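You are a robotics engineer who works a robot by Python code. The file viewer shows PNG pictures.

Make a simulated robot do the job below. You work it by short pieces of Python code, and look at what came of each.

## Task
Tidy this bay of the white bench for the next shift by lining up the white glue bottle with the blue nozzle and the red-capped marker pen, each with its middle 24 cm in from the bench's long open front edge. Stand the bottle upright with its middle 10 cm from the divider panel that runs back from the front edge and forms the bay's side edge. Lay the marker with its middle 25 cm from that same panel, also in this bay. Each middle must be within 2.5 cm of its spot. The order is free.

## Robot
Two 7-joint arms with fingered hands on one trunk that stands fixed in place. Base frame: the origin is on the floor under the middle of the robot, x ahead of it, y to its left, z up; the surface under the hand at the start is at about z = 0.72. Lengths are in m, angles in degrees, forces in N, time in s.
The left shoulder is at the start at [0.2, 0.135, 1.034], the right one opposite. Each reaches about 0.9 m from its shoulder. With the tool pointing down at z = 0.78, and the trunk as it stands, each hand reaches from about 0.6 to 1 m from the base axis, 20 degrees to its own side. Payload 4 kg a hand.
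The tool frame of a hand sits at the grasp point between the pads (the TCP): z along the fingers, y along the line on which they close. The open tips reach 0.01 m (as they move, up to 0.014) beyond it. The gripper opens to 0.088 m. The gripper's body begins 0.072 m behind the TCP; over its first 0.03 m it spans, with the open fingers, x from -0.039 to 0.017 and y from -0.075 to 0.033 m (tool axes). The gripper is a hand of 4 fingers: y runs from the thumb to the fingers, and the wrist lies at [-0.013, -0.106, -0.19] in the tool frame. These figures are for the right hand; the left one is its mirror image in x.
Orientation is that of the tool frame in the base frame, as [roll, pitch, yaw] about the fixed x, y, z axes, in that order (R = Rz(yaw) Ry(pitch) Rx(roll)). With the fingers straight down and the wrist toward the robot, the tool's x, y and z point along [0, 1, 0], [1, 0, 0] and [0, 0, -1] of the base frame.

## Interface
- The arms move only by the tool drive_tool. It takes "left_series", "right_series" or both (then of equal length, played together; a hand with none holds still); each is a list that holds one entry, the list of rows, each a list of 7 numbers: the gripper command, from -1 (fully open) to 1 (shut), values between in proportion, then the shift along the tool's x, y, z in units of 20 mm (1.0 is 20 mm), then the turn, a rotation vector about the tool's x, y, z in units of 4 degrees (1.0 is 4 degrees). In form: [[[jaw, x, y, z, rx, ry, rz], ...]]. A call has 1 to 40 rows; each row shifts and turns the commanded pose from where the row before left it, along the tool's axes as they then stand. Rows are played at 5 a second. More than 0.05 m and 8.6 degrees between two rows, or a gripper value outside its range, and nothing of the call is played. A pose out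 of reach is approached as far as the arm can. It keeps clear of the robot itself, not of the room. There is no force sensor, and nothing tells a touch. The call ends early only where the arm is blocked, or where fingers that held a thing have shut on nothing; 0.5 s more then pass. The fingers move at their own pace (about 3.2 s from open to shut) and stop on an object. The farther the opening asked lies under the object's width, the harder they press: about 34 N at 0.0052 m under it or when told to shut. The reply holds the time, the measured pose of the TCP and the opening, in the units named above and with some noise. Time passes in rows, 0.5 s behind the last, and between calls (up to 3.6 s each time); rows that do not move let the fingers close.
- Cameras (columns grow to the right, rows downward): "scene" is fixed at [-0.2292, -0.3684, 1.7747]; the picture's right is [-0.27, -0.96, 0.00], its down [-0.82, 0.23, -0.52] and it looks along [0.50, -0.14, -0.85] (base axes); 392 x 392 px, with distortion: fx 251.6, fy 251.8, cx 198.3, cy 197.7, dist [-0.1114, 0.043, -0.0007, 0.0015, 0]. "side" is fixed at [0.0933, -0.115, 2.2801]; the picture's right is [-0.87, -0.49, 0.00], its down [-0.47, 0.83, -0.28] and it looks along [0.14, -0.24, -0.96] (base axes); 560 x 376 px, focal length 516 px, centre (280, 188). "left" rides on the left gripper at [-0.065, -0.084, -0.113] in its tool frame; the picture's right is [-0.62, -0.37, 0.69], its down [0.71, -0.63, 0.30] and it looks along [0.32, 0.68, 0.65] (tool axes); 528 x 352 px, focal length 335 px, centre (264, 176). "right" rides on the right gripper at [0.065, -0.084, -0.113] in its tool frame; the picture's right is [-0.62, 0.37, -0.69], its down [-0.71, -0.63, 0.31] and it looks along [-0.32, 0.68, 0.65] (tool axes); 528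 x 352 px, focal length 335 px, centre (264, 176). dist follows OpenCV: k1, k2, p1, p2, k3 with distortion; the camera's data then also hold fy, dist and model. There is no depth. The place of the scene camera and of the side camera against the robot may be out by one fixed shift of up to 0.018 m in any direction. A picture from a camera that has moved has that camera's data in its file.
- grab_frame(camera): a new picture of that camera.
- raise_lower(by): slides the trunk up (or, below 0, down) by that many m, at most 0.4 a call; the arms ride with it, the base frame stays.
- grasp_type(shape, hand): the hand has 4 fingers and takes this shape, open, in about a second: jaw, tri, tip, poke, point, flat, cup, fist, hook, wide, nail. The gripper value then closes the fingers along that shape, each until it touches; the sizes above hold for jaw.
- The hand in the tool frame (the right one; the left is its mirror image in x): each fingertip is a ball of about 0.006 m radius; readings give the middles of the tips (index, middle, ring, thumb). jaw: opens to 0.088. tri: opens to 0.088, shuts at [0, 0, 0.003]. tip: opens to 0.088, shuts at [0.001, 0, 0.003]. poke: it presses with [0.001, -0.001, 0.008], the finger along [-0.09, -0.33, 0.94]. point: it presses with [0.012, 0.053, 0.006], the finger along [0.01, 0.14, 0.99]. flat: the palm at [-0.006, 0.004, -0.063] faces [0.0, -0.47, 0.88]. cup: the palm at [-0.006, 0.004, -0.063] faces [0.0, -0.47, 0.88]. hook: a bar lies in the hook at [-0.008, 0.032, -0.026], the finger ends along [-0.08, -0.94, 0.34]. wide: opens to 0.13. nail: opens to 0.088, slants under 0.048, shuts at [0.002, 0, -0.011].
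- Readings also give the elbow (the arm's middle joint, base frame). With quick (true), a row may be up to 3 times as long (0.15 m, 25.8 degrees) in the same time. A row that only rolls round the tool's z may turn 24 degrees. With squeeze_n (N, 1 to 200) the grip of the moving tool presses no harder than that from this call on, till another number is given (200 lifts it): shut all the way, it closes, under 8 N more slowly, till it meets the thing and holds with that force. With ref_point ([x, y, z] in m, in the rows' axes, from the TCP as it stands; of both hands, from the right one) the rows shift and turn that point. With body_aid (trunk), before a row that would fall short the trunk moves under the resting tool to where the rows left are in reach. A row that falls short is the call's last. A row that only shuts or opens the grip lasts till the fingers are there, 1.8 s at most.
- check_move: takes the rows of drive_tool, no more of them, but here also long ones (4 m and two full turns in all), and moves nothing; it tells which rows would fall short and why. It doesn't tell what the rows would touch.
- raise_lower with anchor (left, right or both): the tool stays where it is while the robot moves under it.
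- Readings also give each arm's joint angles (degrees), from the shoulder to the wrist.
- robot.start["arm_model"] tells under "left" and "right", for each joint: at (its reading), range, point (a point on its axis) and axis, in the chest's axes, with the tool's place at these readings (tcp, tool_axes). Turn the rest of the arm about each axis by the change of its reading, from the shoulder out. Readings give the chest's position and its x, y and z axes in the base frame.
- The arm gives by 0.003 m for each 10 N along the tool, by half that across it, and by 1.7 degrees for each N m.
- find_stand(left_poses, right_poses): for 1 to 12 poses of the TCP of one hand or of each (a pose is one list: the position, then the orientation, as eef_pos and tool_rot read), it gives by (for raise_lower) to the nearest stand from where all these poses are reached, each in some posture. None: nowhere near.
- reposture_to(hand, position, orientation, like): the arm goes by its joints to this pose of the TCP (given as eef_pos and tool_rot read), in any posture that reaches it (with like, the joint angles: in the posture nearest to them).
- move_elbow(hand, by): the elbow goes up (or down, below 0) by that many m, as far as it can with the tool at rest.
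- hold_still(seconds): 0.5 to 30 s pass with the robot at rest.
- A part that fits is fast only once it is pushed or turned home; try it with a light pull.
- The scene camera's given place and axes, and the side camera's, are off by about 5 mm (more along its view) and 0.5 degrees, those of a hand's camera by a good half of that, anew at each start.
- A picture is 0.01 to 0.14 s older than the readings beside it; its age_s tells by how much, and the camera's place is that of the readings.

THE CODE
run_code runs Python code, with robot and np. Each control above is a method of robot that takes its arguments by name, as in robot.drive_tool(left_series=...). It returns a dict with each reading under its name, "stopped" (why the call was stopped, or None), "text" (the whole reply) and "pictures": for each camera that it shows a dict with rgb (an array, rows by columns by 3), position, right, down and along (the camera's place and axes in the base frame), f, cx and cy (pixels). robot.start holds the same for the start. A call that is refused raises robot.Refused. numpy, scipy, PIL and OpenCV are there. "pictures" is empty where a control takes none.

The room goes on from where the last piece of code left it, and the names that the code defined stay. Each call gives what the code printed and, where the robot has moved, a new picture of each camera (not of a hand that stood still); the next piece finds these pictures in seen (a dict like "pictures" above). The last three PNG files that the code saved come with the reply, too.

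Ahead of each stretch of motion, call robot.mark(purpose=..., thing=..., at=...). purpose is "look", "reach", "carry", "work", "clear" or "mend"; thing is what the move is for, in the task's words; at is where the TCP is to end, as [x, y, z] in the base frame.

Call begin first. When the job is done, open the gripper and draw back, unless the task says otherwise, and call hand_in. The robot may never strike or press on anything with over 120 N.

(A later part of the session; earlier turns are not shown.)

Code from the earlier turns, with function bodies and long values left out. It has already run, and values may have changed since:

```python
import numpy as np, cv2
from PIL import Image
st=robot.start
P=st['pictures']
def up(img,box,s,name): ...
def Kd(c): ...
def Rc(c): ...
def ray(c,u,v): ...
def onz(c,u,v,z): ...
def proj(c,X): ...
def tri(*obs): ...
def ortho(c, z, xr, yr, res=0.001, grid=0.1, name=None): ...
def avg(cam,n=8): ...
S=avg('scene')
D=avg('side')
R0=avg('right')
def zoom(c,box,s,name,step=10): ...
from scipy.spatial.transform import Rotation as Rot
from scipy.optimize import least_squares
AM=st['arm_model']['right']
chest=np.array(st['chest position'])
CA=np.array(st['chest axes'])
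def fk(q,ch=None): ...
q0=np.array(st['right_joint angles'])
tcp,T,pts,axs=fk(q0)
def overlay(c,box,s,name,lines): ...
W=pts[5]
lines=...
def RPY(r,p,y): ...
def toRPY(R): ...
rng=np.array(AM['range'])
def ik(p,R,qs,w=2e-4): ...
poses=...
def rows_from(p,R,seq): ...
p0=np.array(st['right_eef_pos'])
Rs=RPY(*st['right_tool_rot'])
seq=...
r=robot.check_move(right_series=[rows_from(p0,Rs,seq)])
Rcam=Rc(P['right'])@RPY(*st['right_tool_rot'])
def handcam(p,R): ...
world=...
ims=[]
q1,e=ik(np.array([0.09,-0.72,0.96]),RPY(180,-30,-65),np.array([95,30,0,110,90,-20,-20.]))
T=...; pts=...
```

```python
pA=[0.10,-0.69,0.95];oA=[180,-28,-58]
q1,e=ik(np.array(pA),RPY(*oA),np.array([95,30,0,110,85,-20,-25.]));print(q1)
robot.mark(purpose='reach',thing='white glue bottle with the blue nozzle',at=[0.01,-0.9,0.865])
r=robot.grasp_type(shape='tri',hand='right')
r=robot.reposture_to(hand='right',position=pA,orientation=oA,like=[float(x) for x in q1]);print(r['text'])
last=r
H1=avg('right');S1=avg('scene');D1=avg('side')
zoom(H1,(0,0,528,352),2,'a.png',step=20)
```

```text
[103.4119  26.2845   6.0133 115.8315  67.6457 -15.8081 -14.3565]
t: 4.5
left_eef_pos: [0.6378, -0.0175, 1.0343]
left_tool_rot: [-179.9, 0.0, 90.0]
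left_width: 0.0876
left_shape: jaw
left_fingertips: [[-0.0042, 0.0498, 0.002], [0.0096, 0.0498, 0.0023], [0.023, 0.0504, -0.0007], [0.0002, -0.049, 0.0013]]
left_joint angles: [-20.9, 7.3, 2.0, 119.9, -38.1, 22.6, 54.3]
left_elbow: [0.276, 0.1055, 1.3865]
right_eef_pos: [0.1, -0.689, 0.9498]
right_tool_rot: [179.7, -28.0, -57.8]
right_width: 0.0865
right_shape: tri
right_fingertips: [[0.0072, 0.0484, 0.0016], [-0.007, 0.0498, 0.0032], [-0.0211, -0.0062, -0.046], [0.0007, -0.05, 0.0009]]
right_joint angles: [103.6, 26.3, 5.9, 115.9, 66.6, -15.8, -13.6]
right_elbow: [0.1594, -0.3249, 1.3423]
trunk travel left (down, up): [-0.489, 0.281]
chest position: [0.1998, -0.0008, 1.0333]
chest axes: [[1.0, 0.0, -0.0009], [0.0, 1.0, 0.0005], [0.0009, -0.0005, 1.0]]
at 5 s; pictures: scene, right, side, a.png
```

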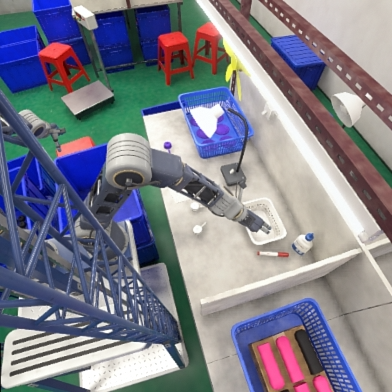

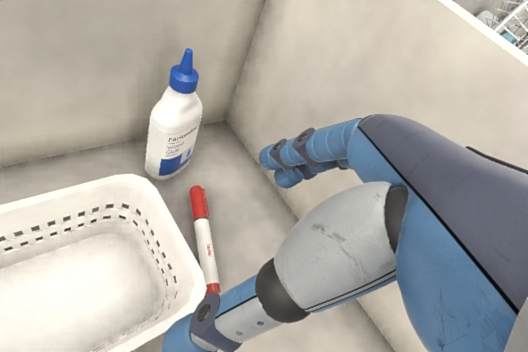

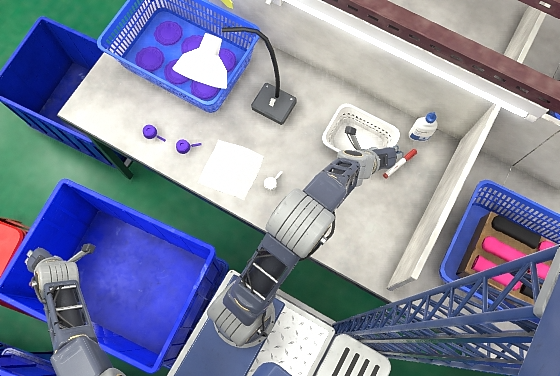

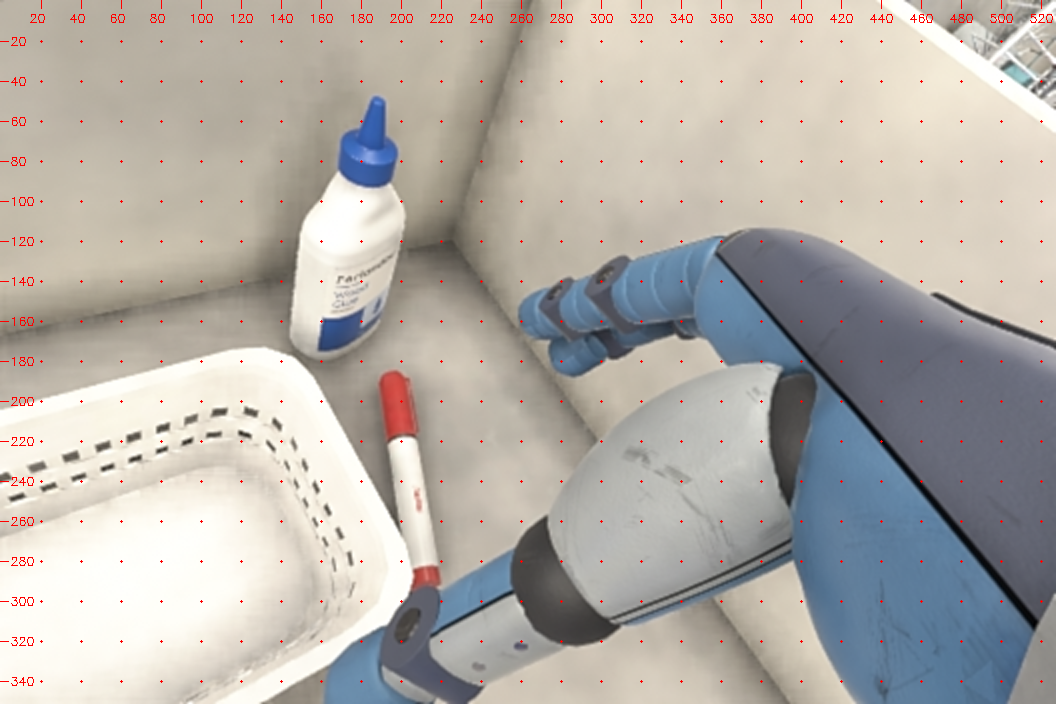

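```python
zoom(H1,(130,35,250,300),5,'a.png',step=10)
ortho(H1,0.72,(-0.2,0.3),(-1.0,-0.5),res=0.0005,grid=0.05,name='b.png')
zoom(D1,(40,40,310,215),5,'c.png',step=10)
print('tip',tri((H1,188,49),(S,312.3,233.3),(D,433.8,112.3)))
print('tip',tri((H1,188,49),(S,312.3,233.3)))
print('mk capjoint',tri((H1,200.5,218.5),(S,277.7,253.9),(D,405,158.5)))
print('corner',onz(H1,226,120,0.72),onz(D,459.5,141,0.72))
```

```text
tip (array([ 0.017 , -0.8912,  0.8994]), [0.0043, 0.0027, 0.0039])
tip (array([ 0.0162, -0.8946,  0.8986]), [0.0027, 0.0027])
mk capjoint (array([ 0.019 , -0.7971,  0.7309]), [0.0073, 0.0014, 0.0066])
corner [-0.1132 -0.9565  0.72  ] [-0.1069 -0.9362  0.72  ]
at 5 s; pictures: a.png, b.png, c.png
```

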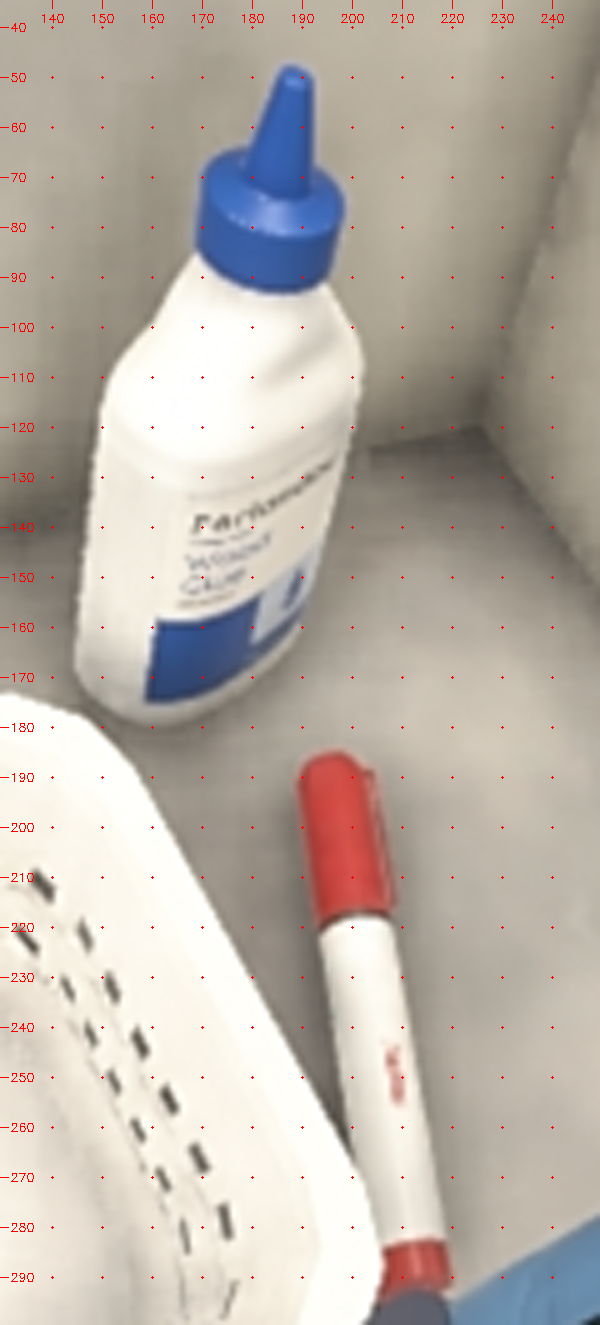

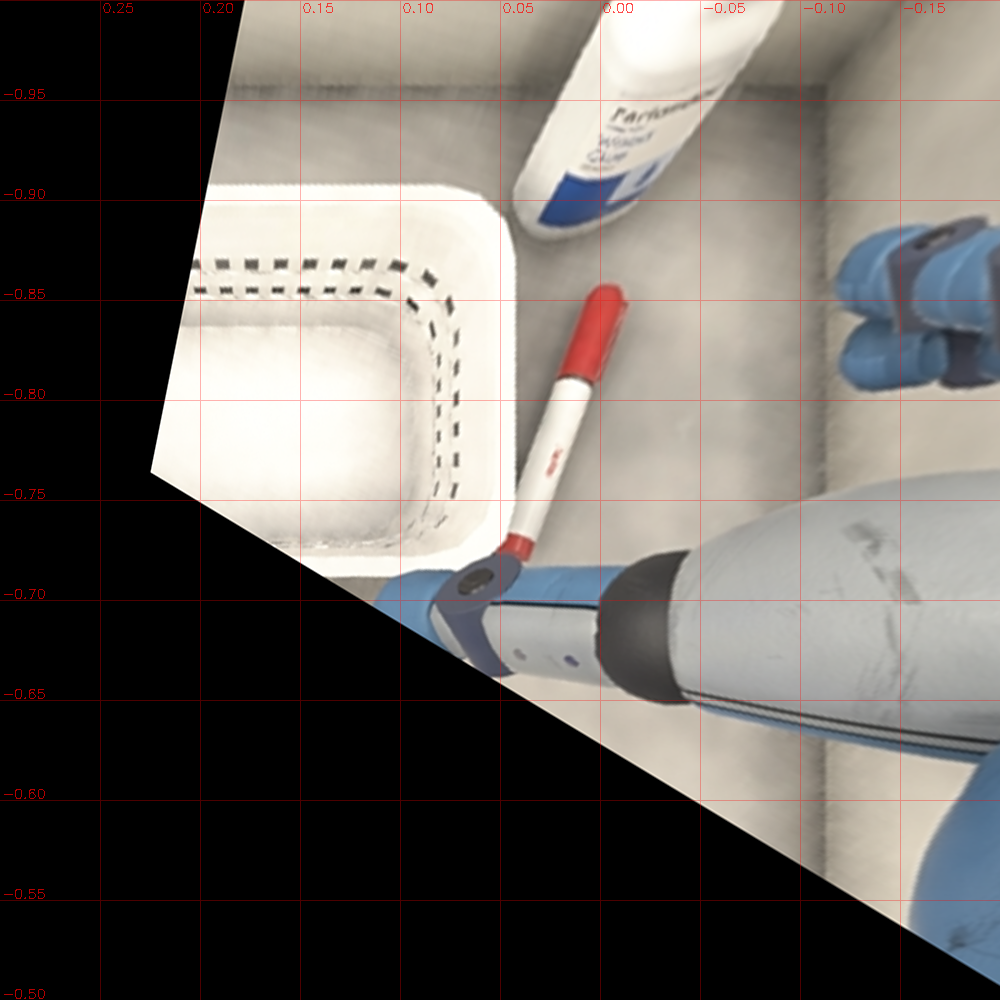

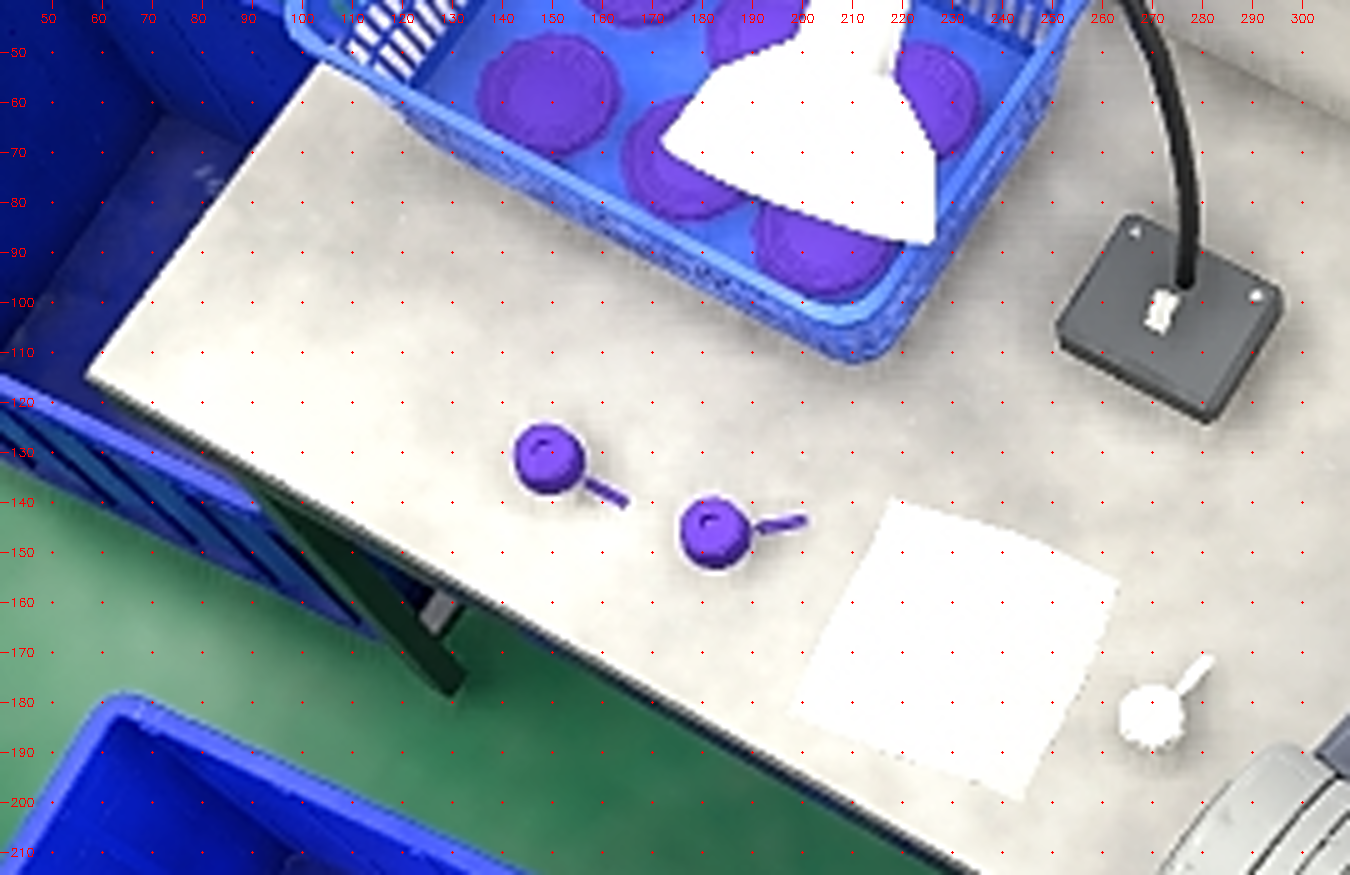

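```python
zoom(R0,(80,0,380,352),4,'a.png',step=10)
zoom(S1,(135,100,255,245),8,'b.png',step=10)
```

```text
at 5 s; pictures: a.png, b.png
```

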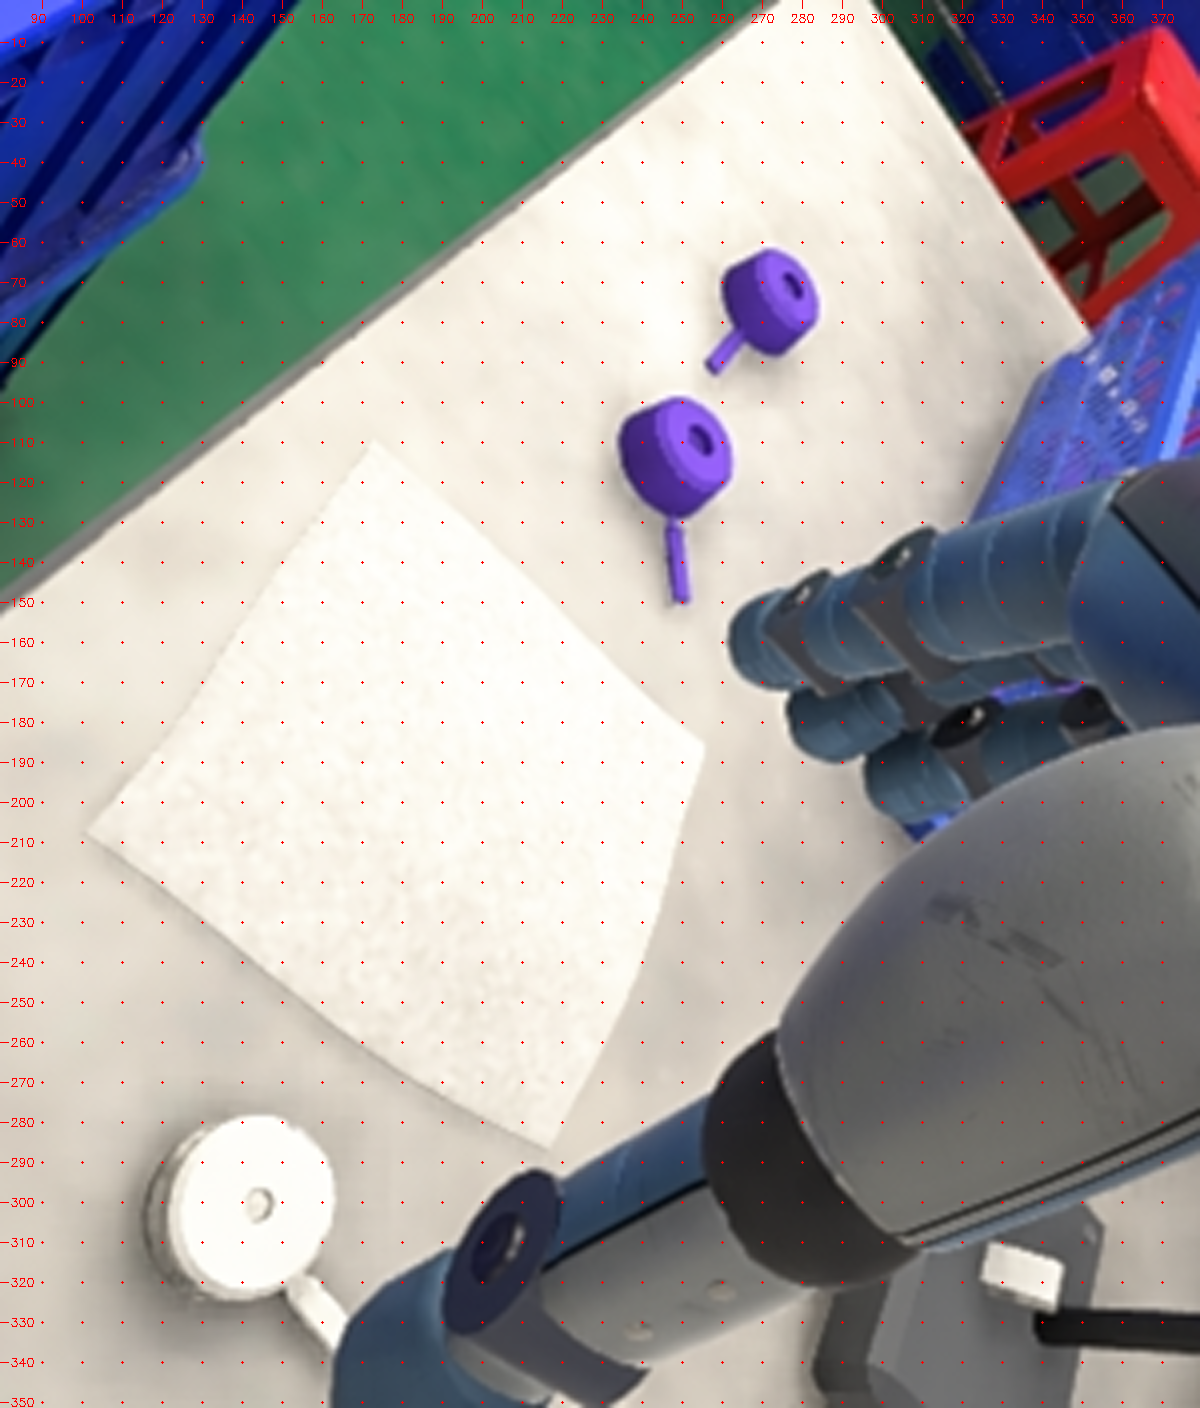

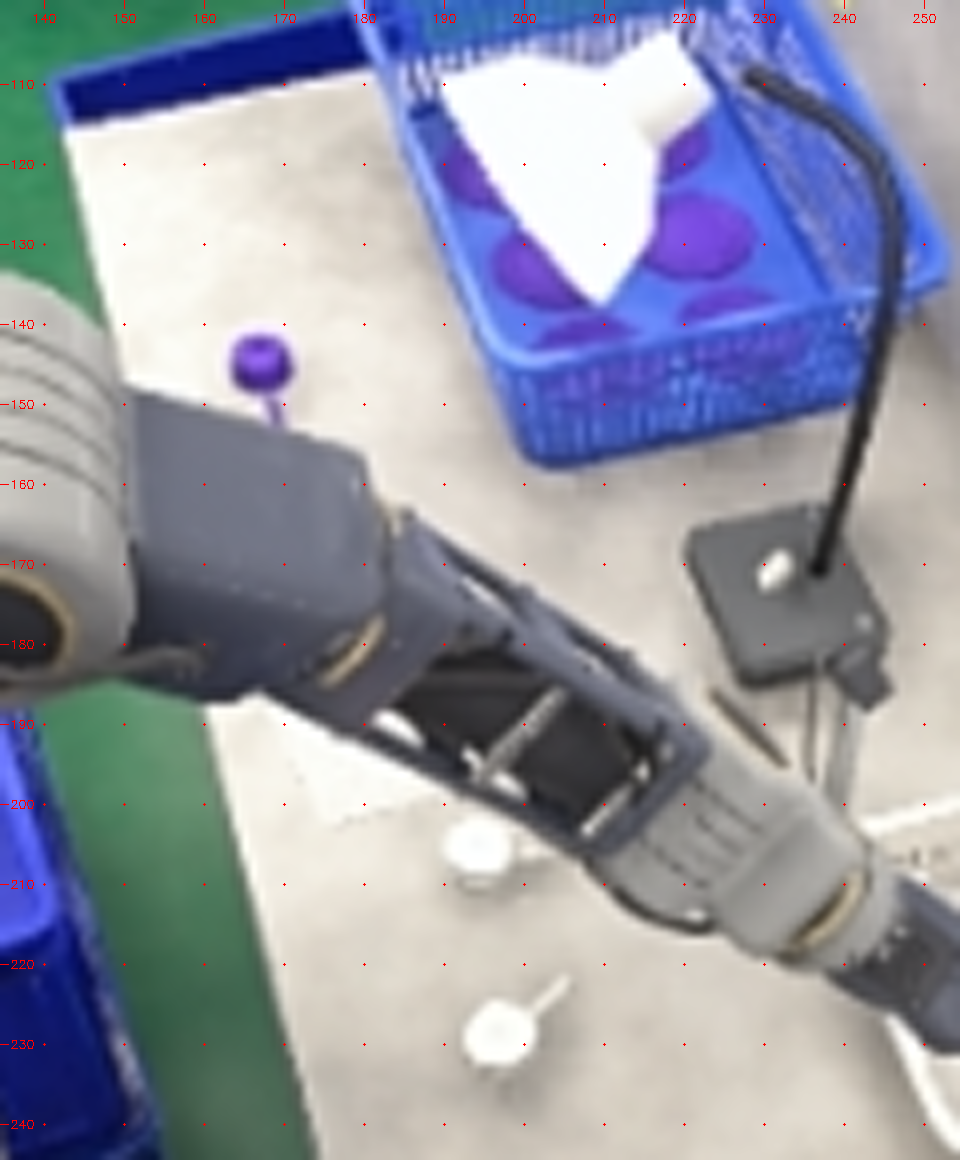

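```python
cams={'S':(S,'s'),'D':(D,'d'),'R0':(R0,'h'),'H1':(H1,'h')}
obs={ # name: (height over the bench or None, {cam:(u,v)})
'p1':(0.001,{'D':(217.8,138.8),'R0':(255.5,185.5)}),
'p2':(0.001,{'D':(263.5,156),'R0':(217,286.5),'S':(203.8,192.8)}),
'p3':(0.001,{'D':(244,200),'R0':(101.5,207.8),'S':(175.5,202.5)}),
'p4':(0.001,{'D':(197,182),'R0':(173,109)}),
'k1':(None,{'D':(148.2,129.2),'R0':(277.8,71),'S':(167,143.6)}),
'k2':(None,{'D':(181.6,144.2),'R0':(254.3,109.3)}),
's1':(None,{'D':(165,140.2),'R0':(257.3,91.8),'S':(169.5,152.5)}),
's2':(None,{'D':(200.8,143.6),'R0':(250,149.5)}),
'w1':(None,{'D':(269.8,182.2),'R0':(144.5,300.5),'S':(194.2,205.5)}),
'sw':(None,{'D':(272,101.8),'R0':(335,318.3),'S':(231.5,170.7)}),
'tc':(0,{'D':(56.8,114),'S':(142.3,115.8)}),
'tip':(None,{'H1':(188.2,49.5),'S':(312.3,233.3),'D':(433.8,112.3)}),
'mj':(0.017,{'H1':(201.5,217.5),'S':(277.7,253.9),'D':(404.8,158.5)}),
'ml':(0.017,{'H1':(208.5,249.3),'S':(267.7,253.1),'D':(395.6,166.5)}),
'me':(0.016,{'H1':(212.5,283),'S':(259.3,252.8),'D':(386.5,174)}),
'cor':(0,{'H1':(226,120),'D':(459.5,141)}),
}
def corr(c,x):
    c=dict(c);M=Rc(c);u,_,vt=np.linalg.svd(M);M=u@vt
    c['position']=np.array(c['position'])+M.T@x[:3]
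    c['right'],c['down'],c['along']=Rot.from_rotvec(x[3:6]).as_matrix()@M
    return c
def ba(verbose=True):
    names=list(obs);X0=[tri(*[(cams[k][0],*uv) for k,uv in obs[n][1].items()])[0] for n in names]
    sl={'s':slice(0,6),'d':slice(6,12),'h':slice(12,18)}
    def f(x):
        res=[x[0:3]/.011,x[3:6]/.008,x[6:9]/.011,x[9:12]/.008,x[12:15]/.003,x[15:18]/.005,[(x[18]-.72)/.005]]
        cc={k:corr(c,x[sl[t]]) for k,(c,t) in cams.items()}
        for i,n in enumerate(names):
            X=x[19+3*i:22+3*i];h,o=obs[n]
            if h is not None: res.append([(X[2]-x[18]-h)/.0015])
            for k,uv in o.items(): res.append((proj(cc[k],X)[0]-uv)/(1.2 if cams[k][1]=='h' else .5))
        return np.concatenate(res)
    s=least_squares(f,np.r_[np.zeros(18),.72,np.ravel(X0)],loss='soft_l1',x_scale=.01)
    x=s.x;sd=np.sqrt(np.diag(np.linalg.inv(s.jac.T@s.jac)))
    PT={n:x[19+3*i:22+3*i] for i,n in enumerate(names)}
    if verbose:
        print('rms',np.sqrt(np.mean(s.fun**2)),'max',abs(s.fun).max(),'zt',x[18],sd[18]);print(x[:18].reshape(3,6))
        for i,n in enumerate(names): print(n,PT[n],sd[19+3*i:22+3*i])
    return {t:x[v] for t,v in sl.items()},x[18],PT
CX,zt,PT=ba()
H1c=corr(H1,CX['h']);Dc=corr(D1,CX['d']);Sc=corr(S1,CX['s']);R0c=corr(R0,CX['h'])
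def circ(c,r,z): return [[c[0]+r*np.cos(a),c[1]+r*np.sin(a),z] for a in np.linspace(0,2*np.pi,40)]
b=PT['tip']
overlay(H1c,(130,35,230,195),6,'a.png',[(circ(b,.0155,b[2]-.03),(255,0,0)),(circ(b,.0155,b[2]-.05),(255,0,0)),(circ(b,.02,zt),(0,255,0)),(circ(b,.035,zt),(0,255,0)),([b,[b[0],b[1],zt]],(255,255,0))])
ortho(Dc,zt,(-0.2,0.4),(-1.0,-0.35),res=0.0006,grid=0.05,name='b.png')
print('edge',onz(R0c,80,153,zt),onz(R0c,275,0,zt),'panel',onz(H1c,226,120,zt),onz(H1c,393,350,zt))
```

```text
rms 0.36787812589809044 max 1.492279832690599 zt 0.719091642082709 0.003817424986967457
[[ 0.0064  0.0018 -0.0017 -0.0027 -0.0023 -0.0018]
 [ 0.0005 -0.0022  0.0016 -0.0038 -0.0065  0.002 ]
 [ 0.0006 -0.0001 -0.0001  0.0009 -0.0016  0.0017]]
p1 [ 0.5705 -0.5683  0.7199] [0.0031 0.0024 0.0041]
p2 [ 0.4131 -0.5906  0.7203] [0.002  0.002  0.0041]
p3 [ 0.3932 -0.4356  0.7203] [0.002  0.0017 0.0041]
p4 [ 0.5507 -0.4115  0.72  ] [0.0031 0.0021 0.004 ]
k1 [ 0.7751 -0.4801  0.7405] [0.0051 0.0028 0.0054]
k2 [ 0.6545 -0.4898  0.7408] [0.0043 0.0025 0.0053]
s1 [ 0.7155 -0.4798  0.7224] [0.0048 0.0027 0.0055]
s2 [ 0.6089 -0.5272  0.722 ] [0.0042 0.0026 0.0058]
w1 [ 0.3485 -0.5218  0.733 ] [0.0027 0.0027 0.0085]
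sw [ 0.473  -0.7518  0.7644] [0.0029 0.0032 0.005 ]
tc [ 1.0744 -0.3811  0.719 ] [0.0069 0.0042 0.0041]
tip [ 0.0123 -0.9029  0.8948] [0.0022 0.0033 0.0036]
mj [ 0.0158 -0.8027  0.7356] [0.0018 0.0026 0.0041]
ml [ 0.0294 -0.7628  0.7364] [0.0017 0.0023 0.0041]
me [ 0.0432 -0.7274  0.7348] [0.0015 0.0021 0.0041]
cor [-0.1133 -0.9533  0.7194] [0.0029 0.0039 0.0041]
edge [ 0.4209 -0.3841  0.7191] [ 0.9744 -0.3848  0.7191] panel [-0.115  -0.9563  0.7191] [-0.114  -0.561   0.7191]
at 5 s; pictures: a.png, b.png
```

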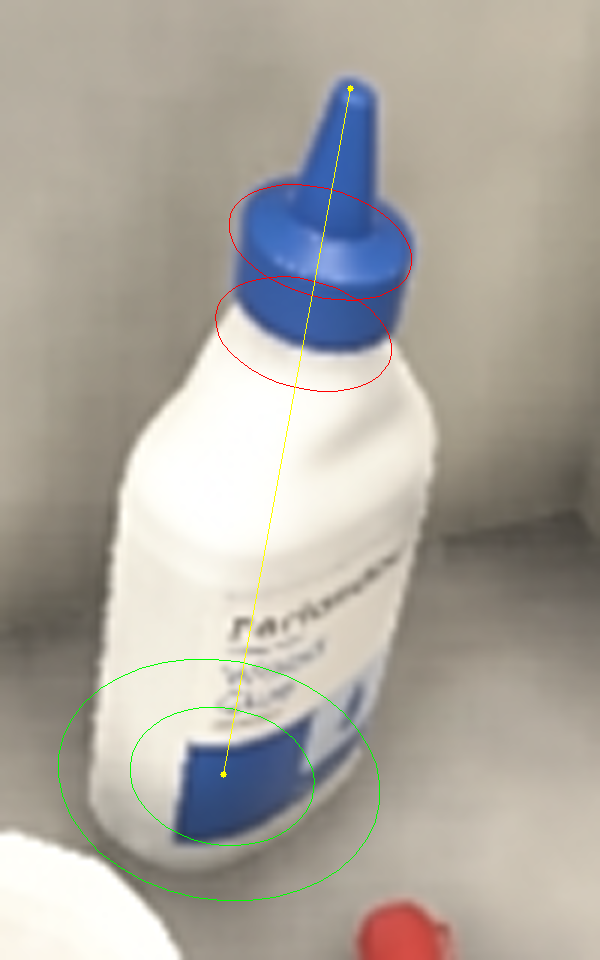

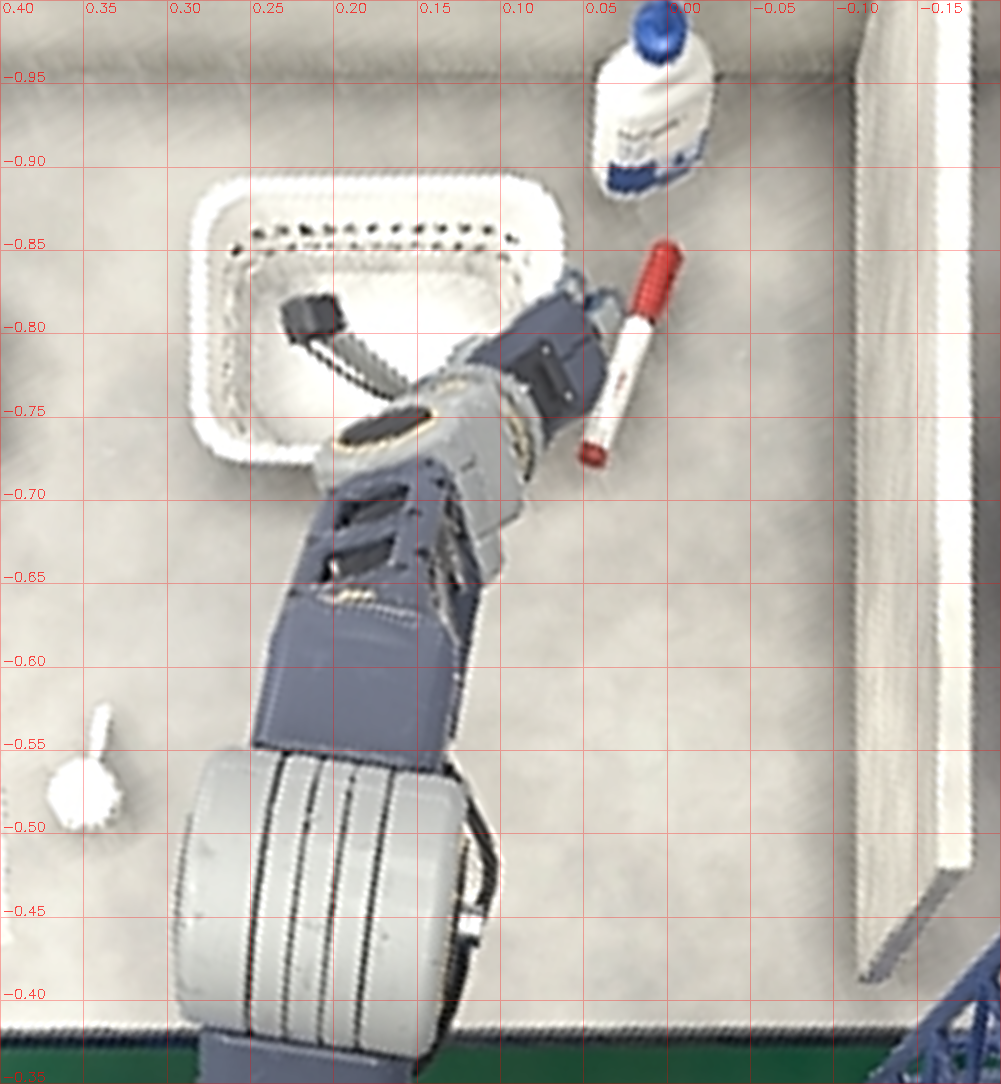

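```python
from scipy.interpolate import PchipInterpolator
cmd={'p':np.array(pA,float),'R':RPY(*oA),'j':-1.0}
def jw(w): return float(np.clip(1-2*w/0.088,-1,1))
def plan(wps,v=0.025,w=7.0,nmin=3):
    # wps: (p,R,jaw); smooth path, eased at both ends
    ps=[cmd['p']]+[np.array(a[0],float) for a in wps];Rs_=[cmd['R']]+[a[1] for a in wps];js=[cmd['j']]+[a[2] for a in wps]
    rv=[Rot.from_matrix(Rs_[0].T@R).as_rotvec() for R in Rs_]
    L=[max(np.linalg.norm(ps[i+1]-ps[i])/v,np.degrees(Rot.from_matrix(Rs_[i].T@Rs_[i+1]).magnitude())/w,abs(js[i+1]-js[i])/.16,1e-3) for i in range(len(wps))]
    s=np.r_[0,np.cumsum(L)];F=PchipInterpolator(s,np.c_[ps,rv,js])
    n=max(nmin,int(np.ceil(s[-1]))+2)
    wt=np.minimum(1,np.minimum(np.arange(1,n+1),np.arange(n,0,-1))/3.)
    Y=F(np.cumsum(wt)/wt.sum()*s[-1])
    return [(y[:3],Rs_[0]@Rot.from_rotvec(y[3:6]).as_matrix(),float(np.clip(y[6],-1,1))) for y in Y]
def show(r):
    print('stopped',r['stopped'],{k:r.get(k) for k in ('t','right_eef_pos','right_tool_rot','right_width','right_fingertips','right_joint angles','right_elbow','chest position')})
def go(seq,**kw):
    global last
    rows=rows_from(cmd['p'],cmd['R'],seq)
    c=robot.check_move(right_series=[rows])
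    if 'every row is in reach' not in c['text']: print(c['text']);raise Exception('reach')
    r=robot.drive_tool(right_series=[rows],**kw);last=r
    cmd.update(p=np.array(seq[-1][0]),R=seq[-1][1],j=seq[-1][2]);print(len(rows),'rows; cmd',cmd['p'],toRPY(cmd['R']));show(r)
    if r['stopped']: print(r['text']);raise Exception('stopped')
    return r
Rb=RPY(180,-27,-70)
go(plan([([-0.002,-0.863,0.905],Rb,jw(0.062))]))
H2=avg('right')
zoom(H2,(100,100,330,352),4,'a.png')
print(proj(corr(H2,CX['h']),np.array([PT[k] for k in ('tip','mj','ml','cor')])))
```

```text
11 rows; cmd [-0.002 -0.863  0.905] [180. -27. -70.]
stopped None {'t': 7.2, 'right_eef_pos': [-0.0018, -0.8615, 0.9055], 'right_tool_rot': [-179.9, -27.0, -69.8], 'right_width': 0.0644, 'right_fingertips': [[0.0068, 0.0372, 0.0022], [-0.0071, 0.0374, 0.003], [-0.0207, -0.006, -0.0466], [-0.0003, -0.0375, 0.0029]], 'right_joint angles': [109.6, 57.1, 13.4, 64.7, 116.6, -29.8, -68.4], 'right_elbow': [0.1028, -0.4393, 1.1997], 'chest position': [0.1997, -0.001, 1.0334]}
[[163.3323 201.4749]
 [216.2885 412.6585]
 [239.5095 479.2193]
 [210.3415 201.7825]]
at 7 s; pictures: scene, right, side, a.png
```

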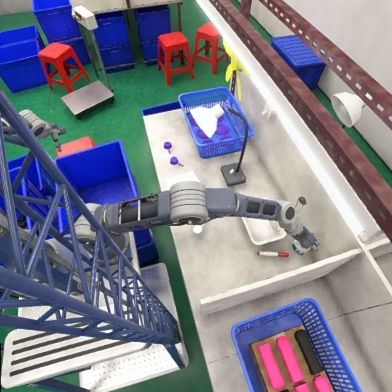

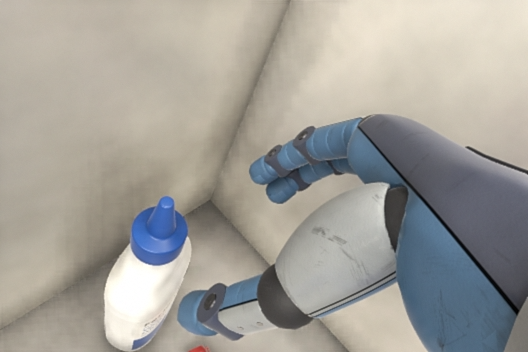

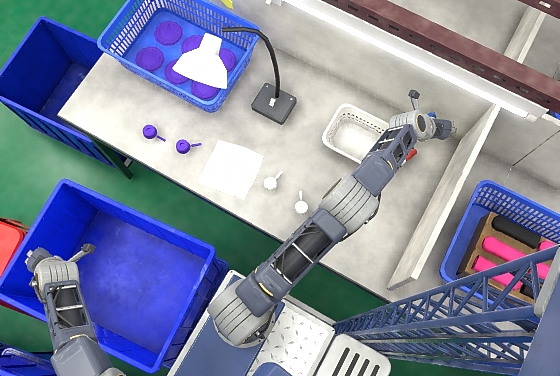

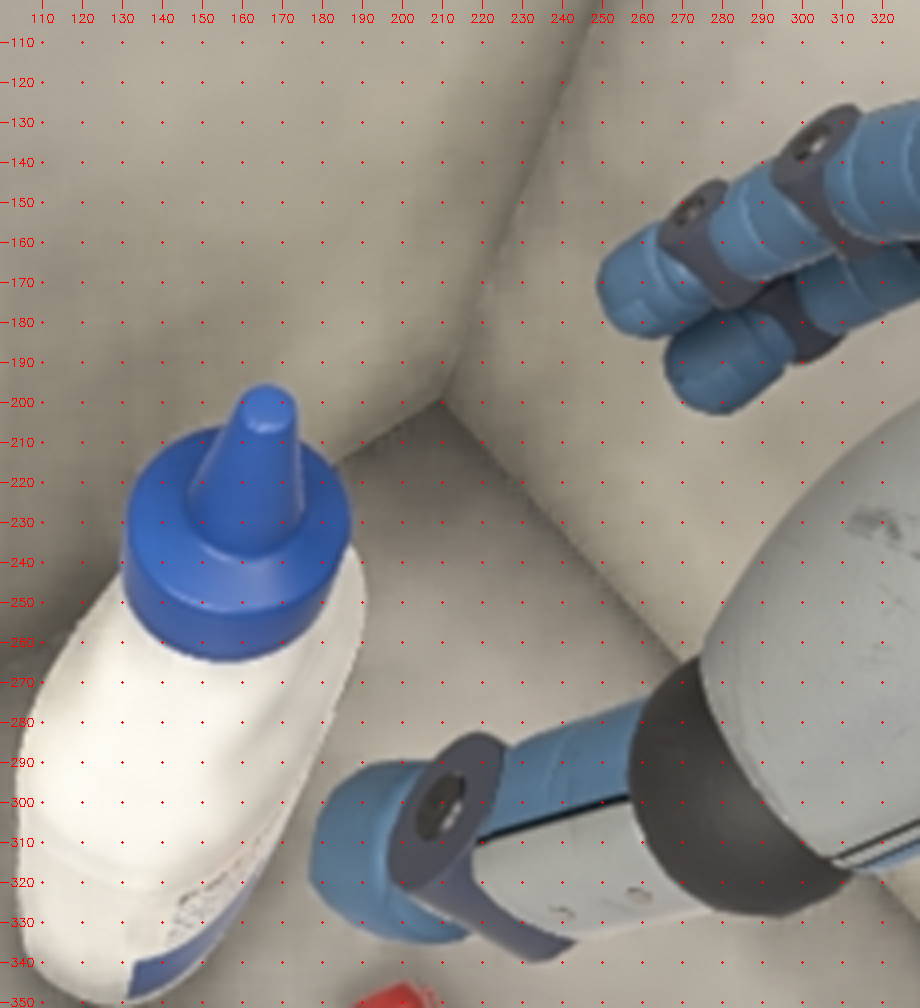

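```python
cams['H2']=(H2,'h')
obs['tip'][1]['H2']=(166.2,201.3);obs['cor'][1]['H2']=(210,199.5)
obs['capc']=(None,{'H1':(184.5,73),'H2':(159.3,229)})
CX,zt,PT=ba()
H1c=corr(H1,CX['h']);H2c=corr(H2,CX['h'])
b=PT['capc']
L=[(circ(b,.0146,b[2]),(255,0,0)),(circ(b,.0146,b[2]-.015),(255,0,0)),([PT['tip'],[b[0],b[1],zt]],(255,255,0))]
pm=np.array(last['right_eef_pos']);Rm=RPY(*last['right_tool_rot'])
overlay(H1c,(130,35,230,195),5,'a.png',L)
overlay(H2c,(100,120,330,352),4,'b.png',L+[([pm+Rm@np.array(f)],(0,255,255)) for f in last['right_fingertips']])
print(Rm.T@(H2['position']-pm))
```

```text
rms 0.3809652625196019 max 1.4859495267232319 zt 0.7188922194791111 0.0035351631688695074
[[ 0.0061  0.0022 -0.0021 -0.003  -0.0025 -0.0023]
 [-0.0017 -0.0009  0.0001 -0.0046 -0.0079  0.0012]
 [ 0.0004 -0.0002 -0.0004  0.001  -0.003   0.0009]]
p1 [ 0.5709 -0.5686  0.7197] [0.0028 0.0023 0.0038]
p2 [ 0.4133 -0.5908  0.7201] [0.0019 0.002  0.0038]
p3 [ 0.3934 -0.4356  0.7201] [0.0019 0.0017 0.0038]
p4 [ 0.5512 -0.4116  0.7199] [0.0028 0.0019 0.0037]
k1 [ 0.7754 -0.4804  0.741 ] [0.0047 0.0027 0.0051]
k2 [ 0.6548 -0.49    0.7411] [0.004  0.0024 0.0051]
s1 [ 0.7157 -0.4801  0.7228] [0.0044 0.0025 0.0052]
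s2 [ 0.6091 -0.5275  0.7222] [0.0039 0.0025 0.0056]
w1 [ 0.3487 -0.5219  0.7325] [0.0027 0.0027 0.0084]
sw [ 0.473  -0.7522  0.7644] [0.0027 0.0031 0.0048]
tc [ 1.0751 -0.3817  0.7188] [0.0059 0.0038 0.0038]
tip [ 0.0117 -0.9022  0.8956] [0.0017 0.0021 0.0032]
mj [ 0.0154 -0.8028  0.7354] [0.0016 0.0022 0.0038]
ml [ 0.0291 -0.7629  0.7361] [0.0015 0.002  0.0038]
me [ 0.043  -0.7275  0.7346] [0.0014 0.0018 0.0038]
cor [-0.1147 -0.955   0.7191] [0.0023 0.0027 0.0038]
capc [ 0.0116 -0.9023  0.8675] [0.0019 0.0021 0.0036]
[ 0.0656 -0.0837 -0.1122]
at 7 s; pictures: a.png, b.png
```

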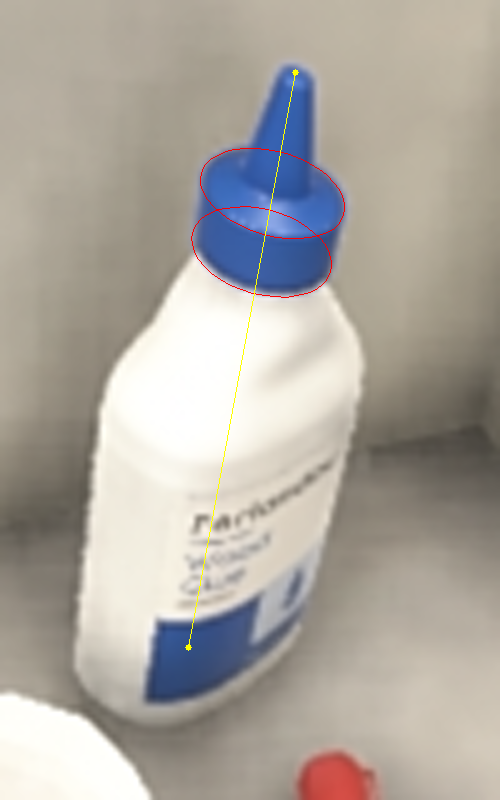

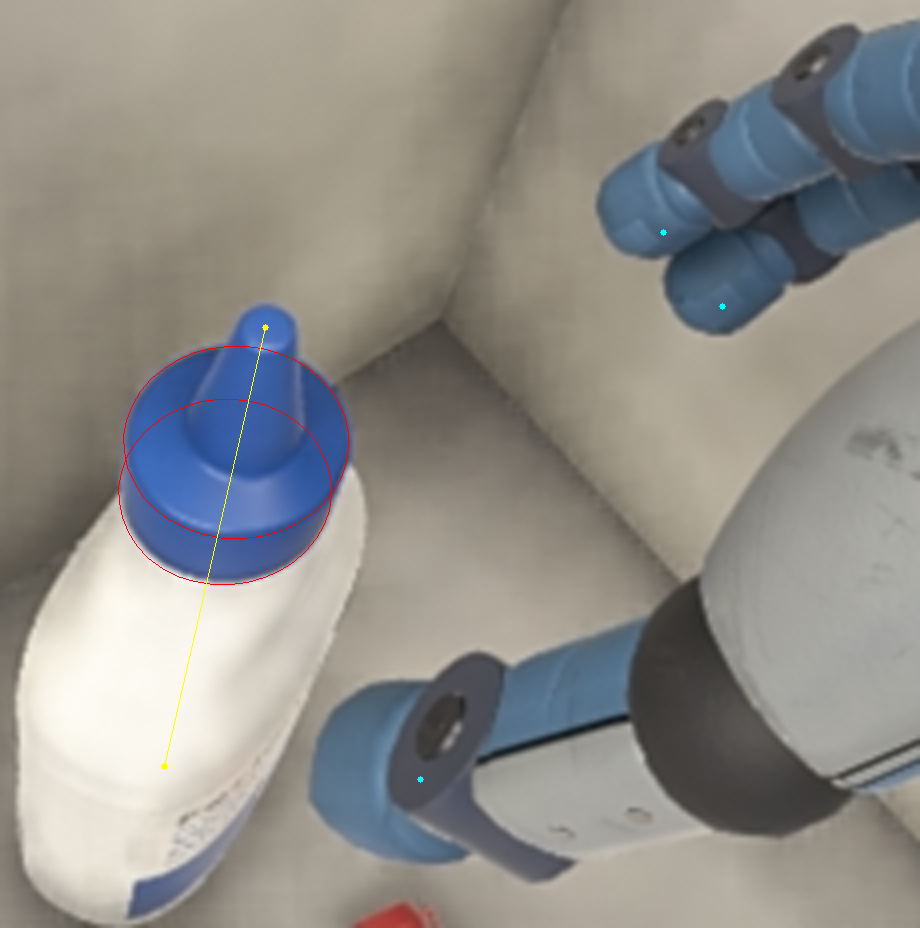

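```python
pg=np.array([0.0116,-0.9023,0.860])-0.003*Rb[:,2]+np.array([0,-0.001,0])
go(plan([(pg,Rb,jw(0.054))],v=0.015))
H3=avg('right');H3c=corr(H3,CX['h'])
pm=np.array(last['right_eef_pos']);Rm=RPY(*last['right_tool_rot'])
print([pm+Rm@np.array(f) for f in last['right_fingertips']])
overlay(H3c,(130,120,360,352),4,'b.png',L+[([pm+Rm@np.array(f)],(0,255,255)) for f in last['right_fingertips']])
```

```text
6 rows; cmd [ 0.0111 -0.902   0.8627] [180. -27. -70.]
stopped None {'t': 8.8, 'right_eef_pos': [0.0089, -0.9022, 0.863], 'right_tool_rot': [-179.9, -27.0, -69.8], 'right_width': 0.0545, 'right_fingertips': [[0.0072, 0.0335, 0.0031], [-0.0084, 0.0329, 0.0034], [-0.0208, -0.0058, -0.0464], [0.0003, -0.0338, 0.0025]], 'right_joint angles': [107.3, 68.4, 16.0, 48.9, 118.0, -34.1, -73.3], 'right_elbow': [0.1062, -0.4686, 1.1327], 'chest position': [0.1997, -0.0011, 1.0334]}
[array([-0.0198, -0.9211,  0.8635]), array([-0.024 , -0.908 ,  0.8561]), array([ 0.0006, -0.8631,  0.8949]), array([ 0.0411, -0.8918,  0.861 ])]
at 9 s; pictures: scene, right, side, b.png
```

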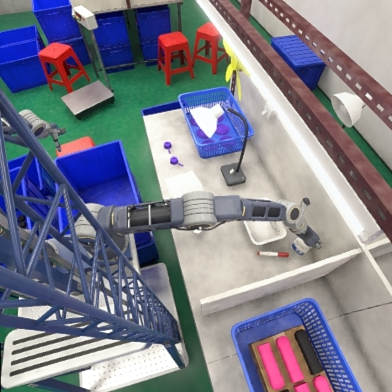

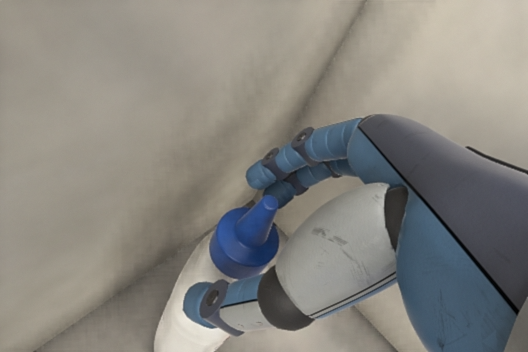

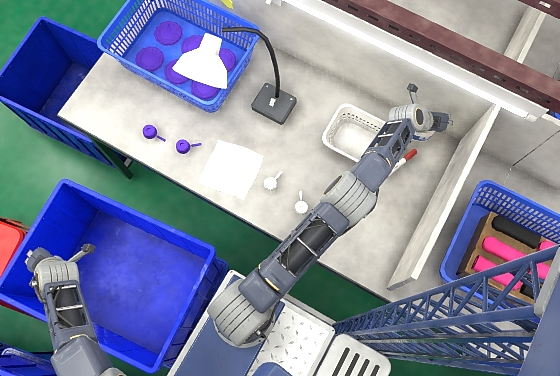

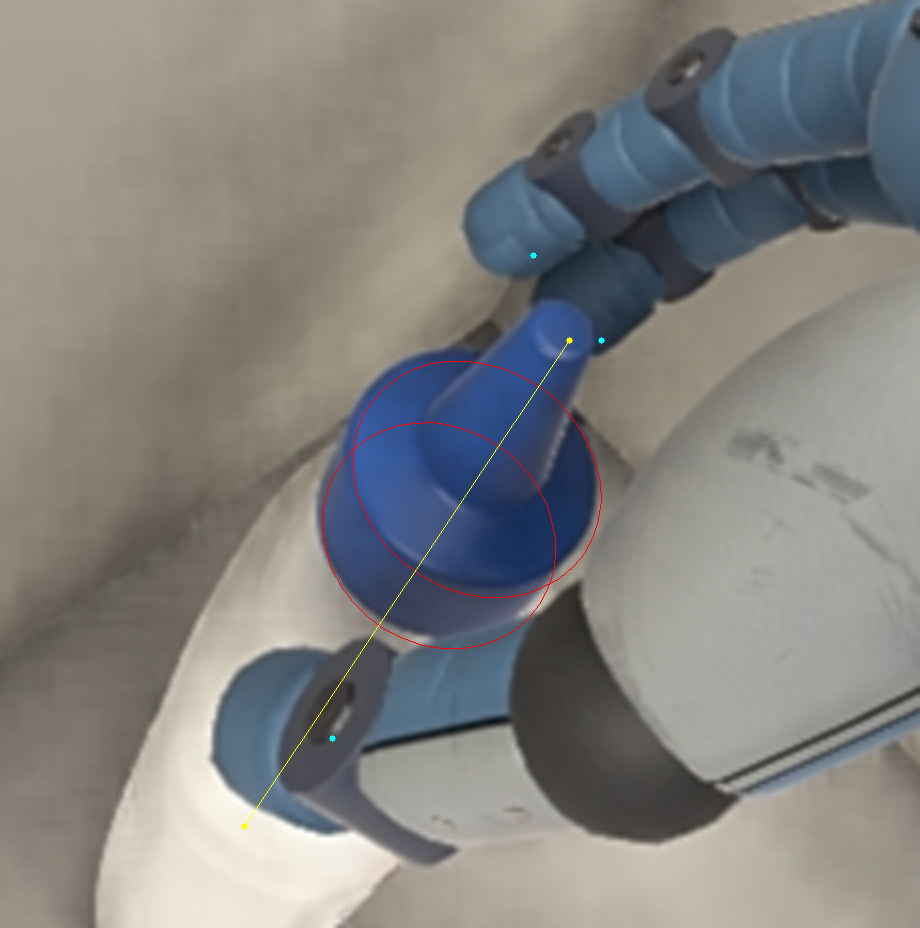

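```python
go([(cmd['p'],cmd['R'],1.0)],squeeze_n=20)
H4=avg('right',4);H4c=corr(H4,CX['h'])
pm=np.array(last['right_eef_pos']);Rm=RPY(*last['right_tool_rot'])
print([pm+Rm@np.array(f) for f in last['right_fingertips']])
overlay(H4c,(130,120,360,352),4,'b.png',L+[([pm+Rm@np.array(f)],(0,255,255)) for f in last['right_fingertips']])
print(last['text'])
```

```text
1 rows; cmd [ 0.0111 -0.902   0.8627] [180. -27. -70.]
stopped None {'t': 10.9, 'right_eef_pos': [0.0087, -0.902, 0.8632], 'right_tool_rot': [179.9, -26.9, -69.6], 'right_width': 0.0199, 'right_fingertips': [[0.0074, 0.0129, 0.0026], [-0.0081, 0.0161, 0.0029], [-0.0215, -0.0057, -0.0494], [-0.0001, -0.0196, 0.0032]], 'right_joint angles': [107.3, 68.3, 15.9, 49.0, 118.0, -34.0, -73.3], 'right_elbow': [0.1062, -0.4686, 1.1327], 'chest position': [0.1997, -0.001, 1.0334]}
[array([-0.0007, -0.9138,  0.8642]), array([-0.0085, -0.9021,  0.857 ]), array([-0.0003, -0.8611,  0.8975]), array([ 0.0275, -0.8965,  0.8603])]
t: 10.9
left_eef_pos: [0.6377, -0.0178, 1.0343]
left_tool_rot: [-179.9, -0.1, 90.0]
left_width: 0.0876
left_shape: jaw
left_fingertips: [[-0.0042, 0.0498, 0.002], [0.0096, 0.0498, 0.0023], [0.023, 0.0504, -0.0007], [0.0002, -0.049, 0.0013]]
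left_joint angles: [-20.9, 7.3, 2.0, 119.9, -38.1, 22.6, 54.3]
left_elbow: [0.276, 0.1055, 1.3865]
right_eef_pos: [0.0087, -0.902, 0.8632]
right_tool_rot: [179.9, -26.9, -69.6]
right_width: 0.0199
right_shape: tri
right_fingertips: [[0.0074, 0.0129, 0.0026], [-0.0081, 0.0161, 0.0029], [-0.0215, -0.0057, -0.0494], [-0.0001, -0.0196, 0.0032]]
right_joint angles: [107.3, 68.3, 15.9, 49.0, 118.0, -34.0, -73.3]
right_elbow: [0.1062, -0.4686, 1.1327]
right joints allow a turn about the tool's z of: [20.0, -30.0]
trunk travel left (down, up): [-0.489, 0.281]
chest position: [0.1997, -0.001, 1.0334]
chest axes: [[1.0, 0.0, -0.0009], [0.0, 1.0, 0.0007], [0.0009, -0.0007, 1.0]]
at 11 s; pictures: scene, right, side, b.png
```

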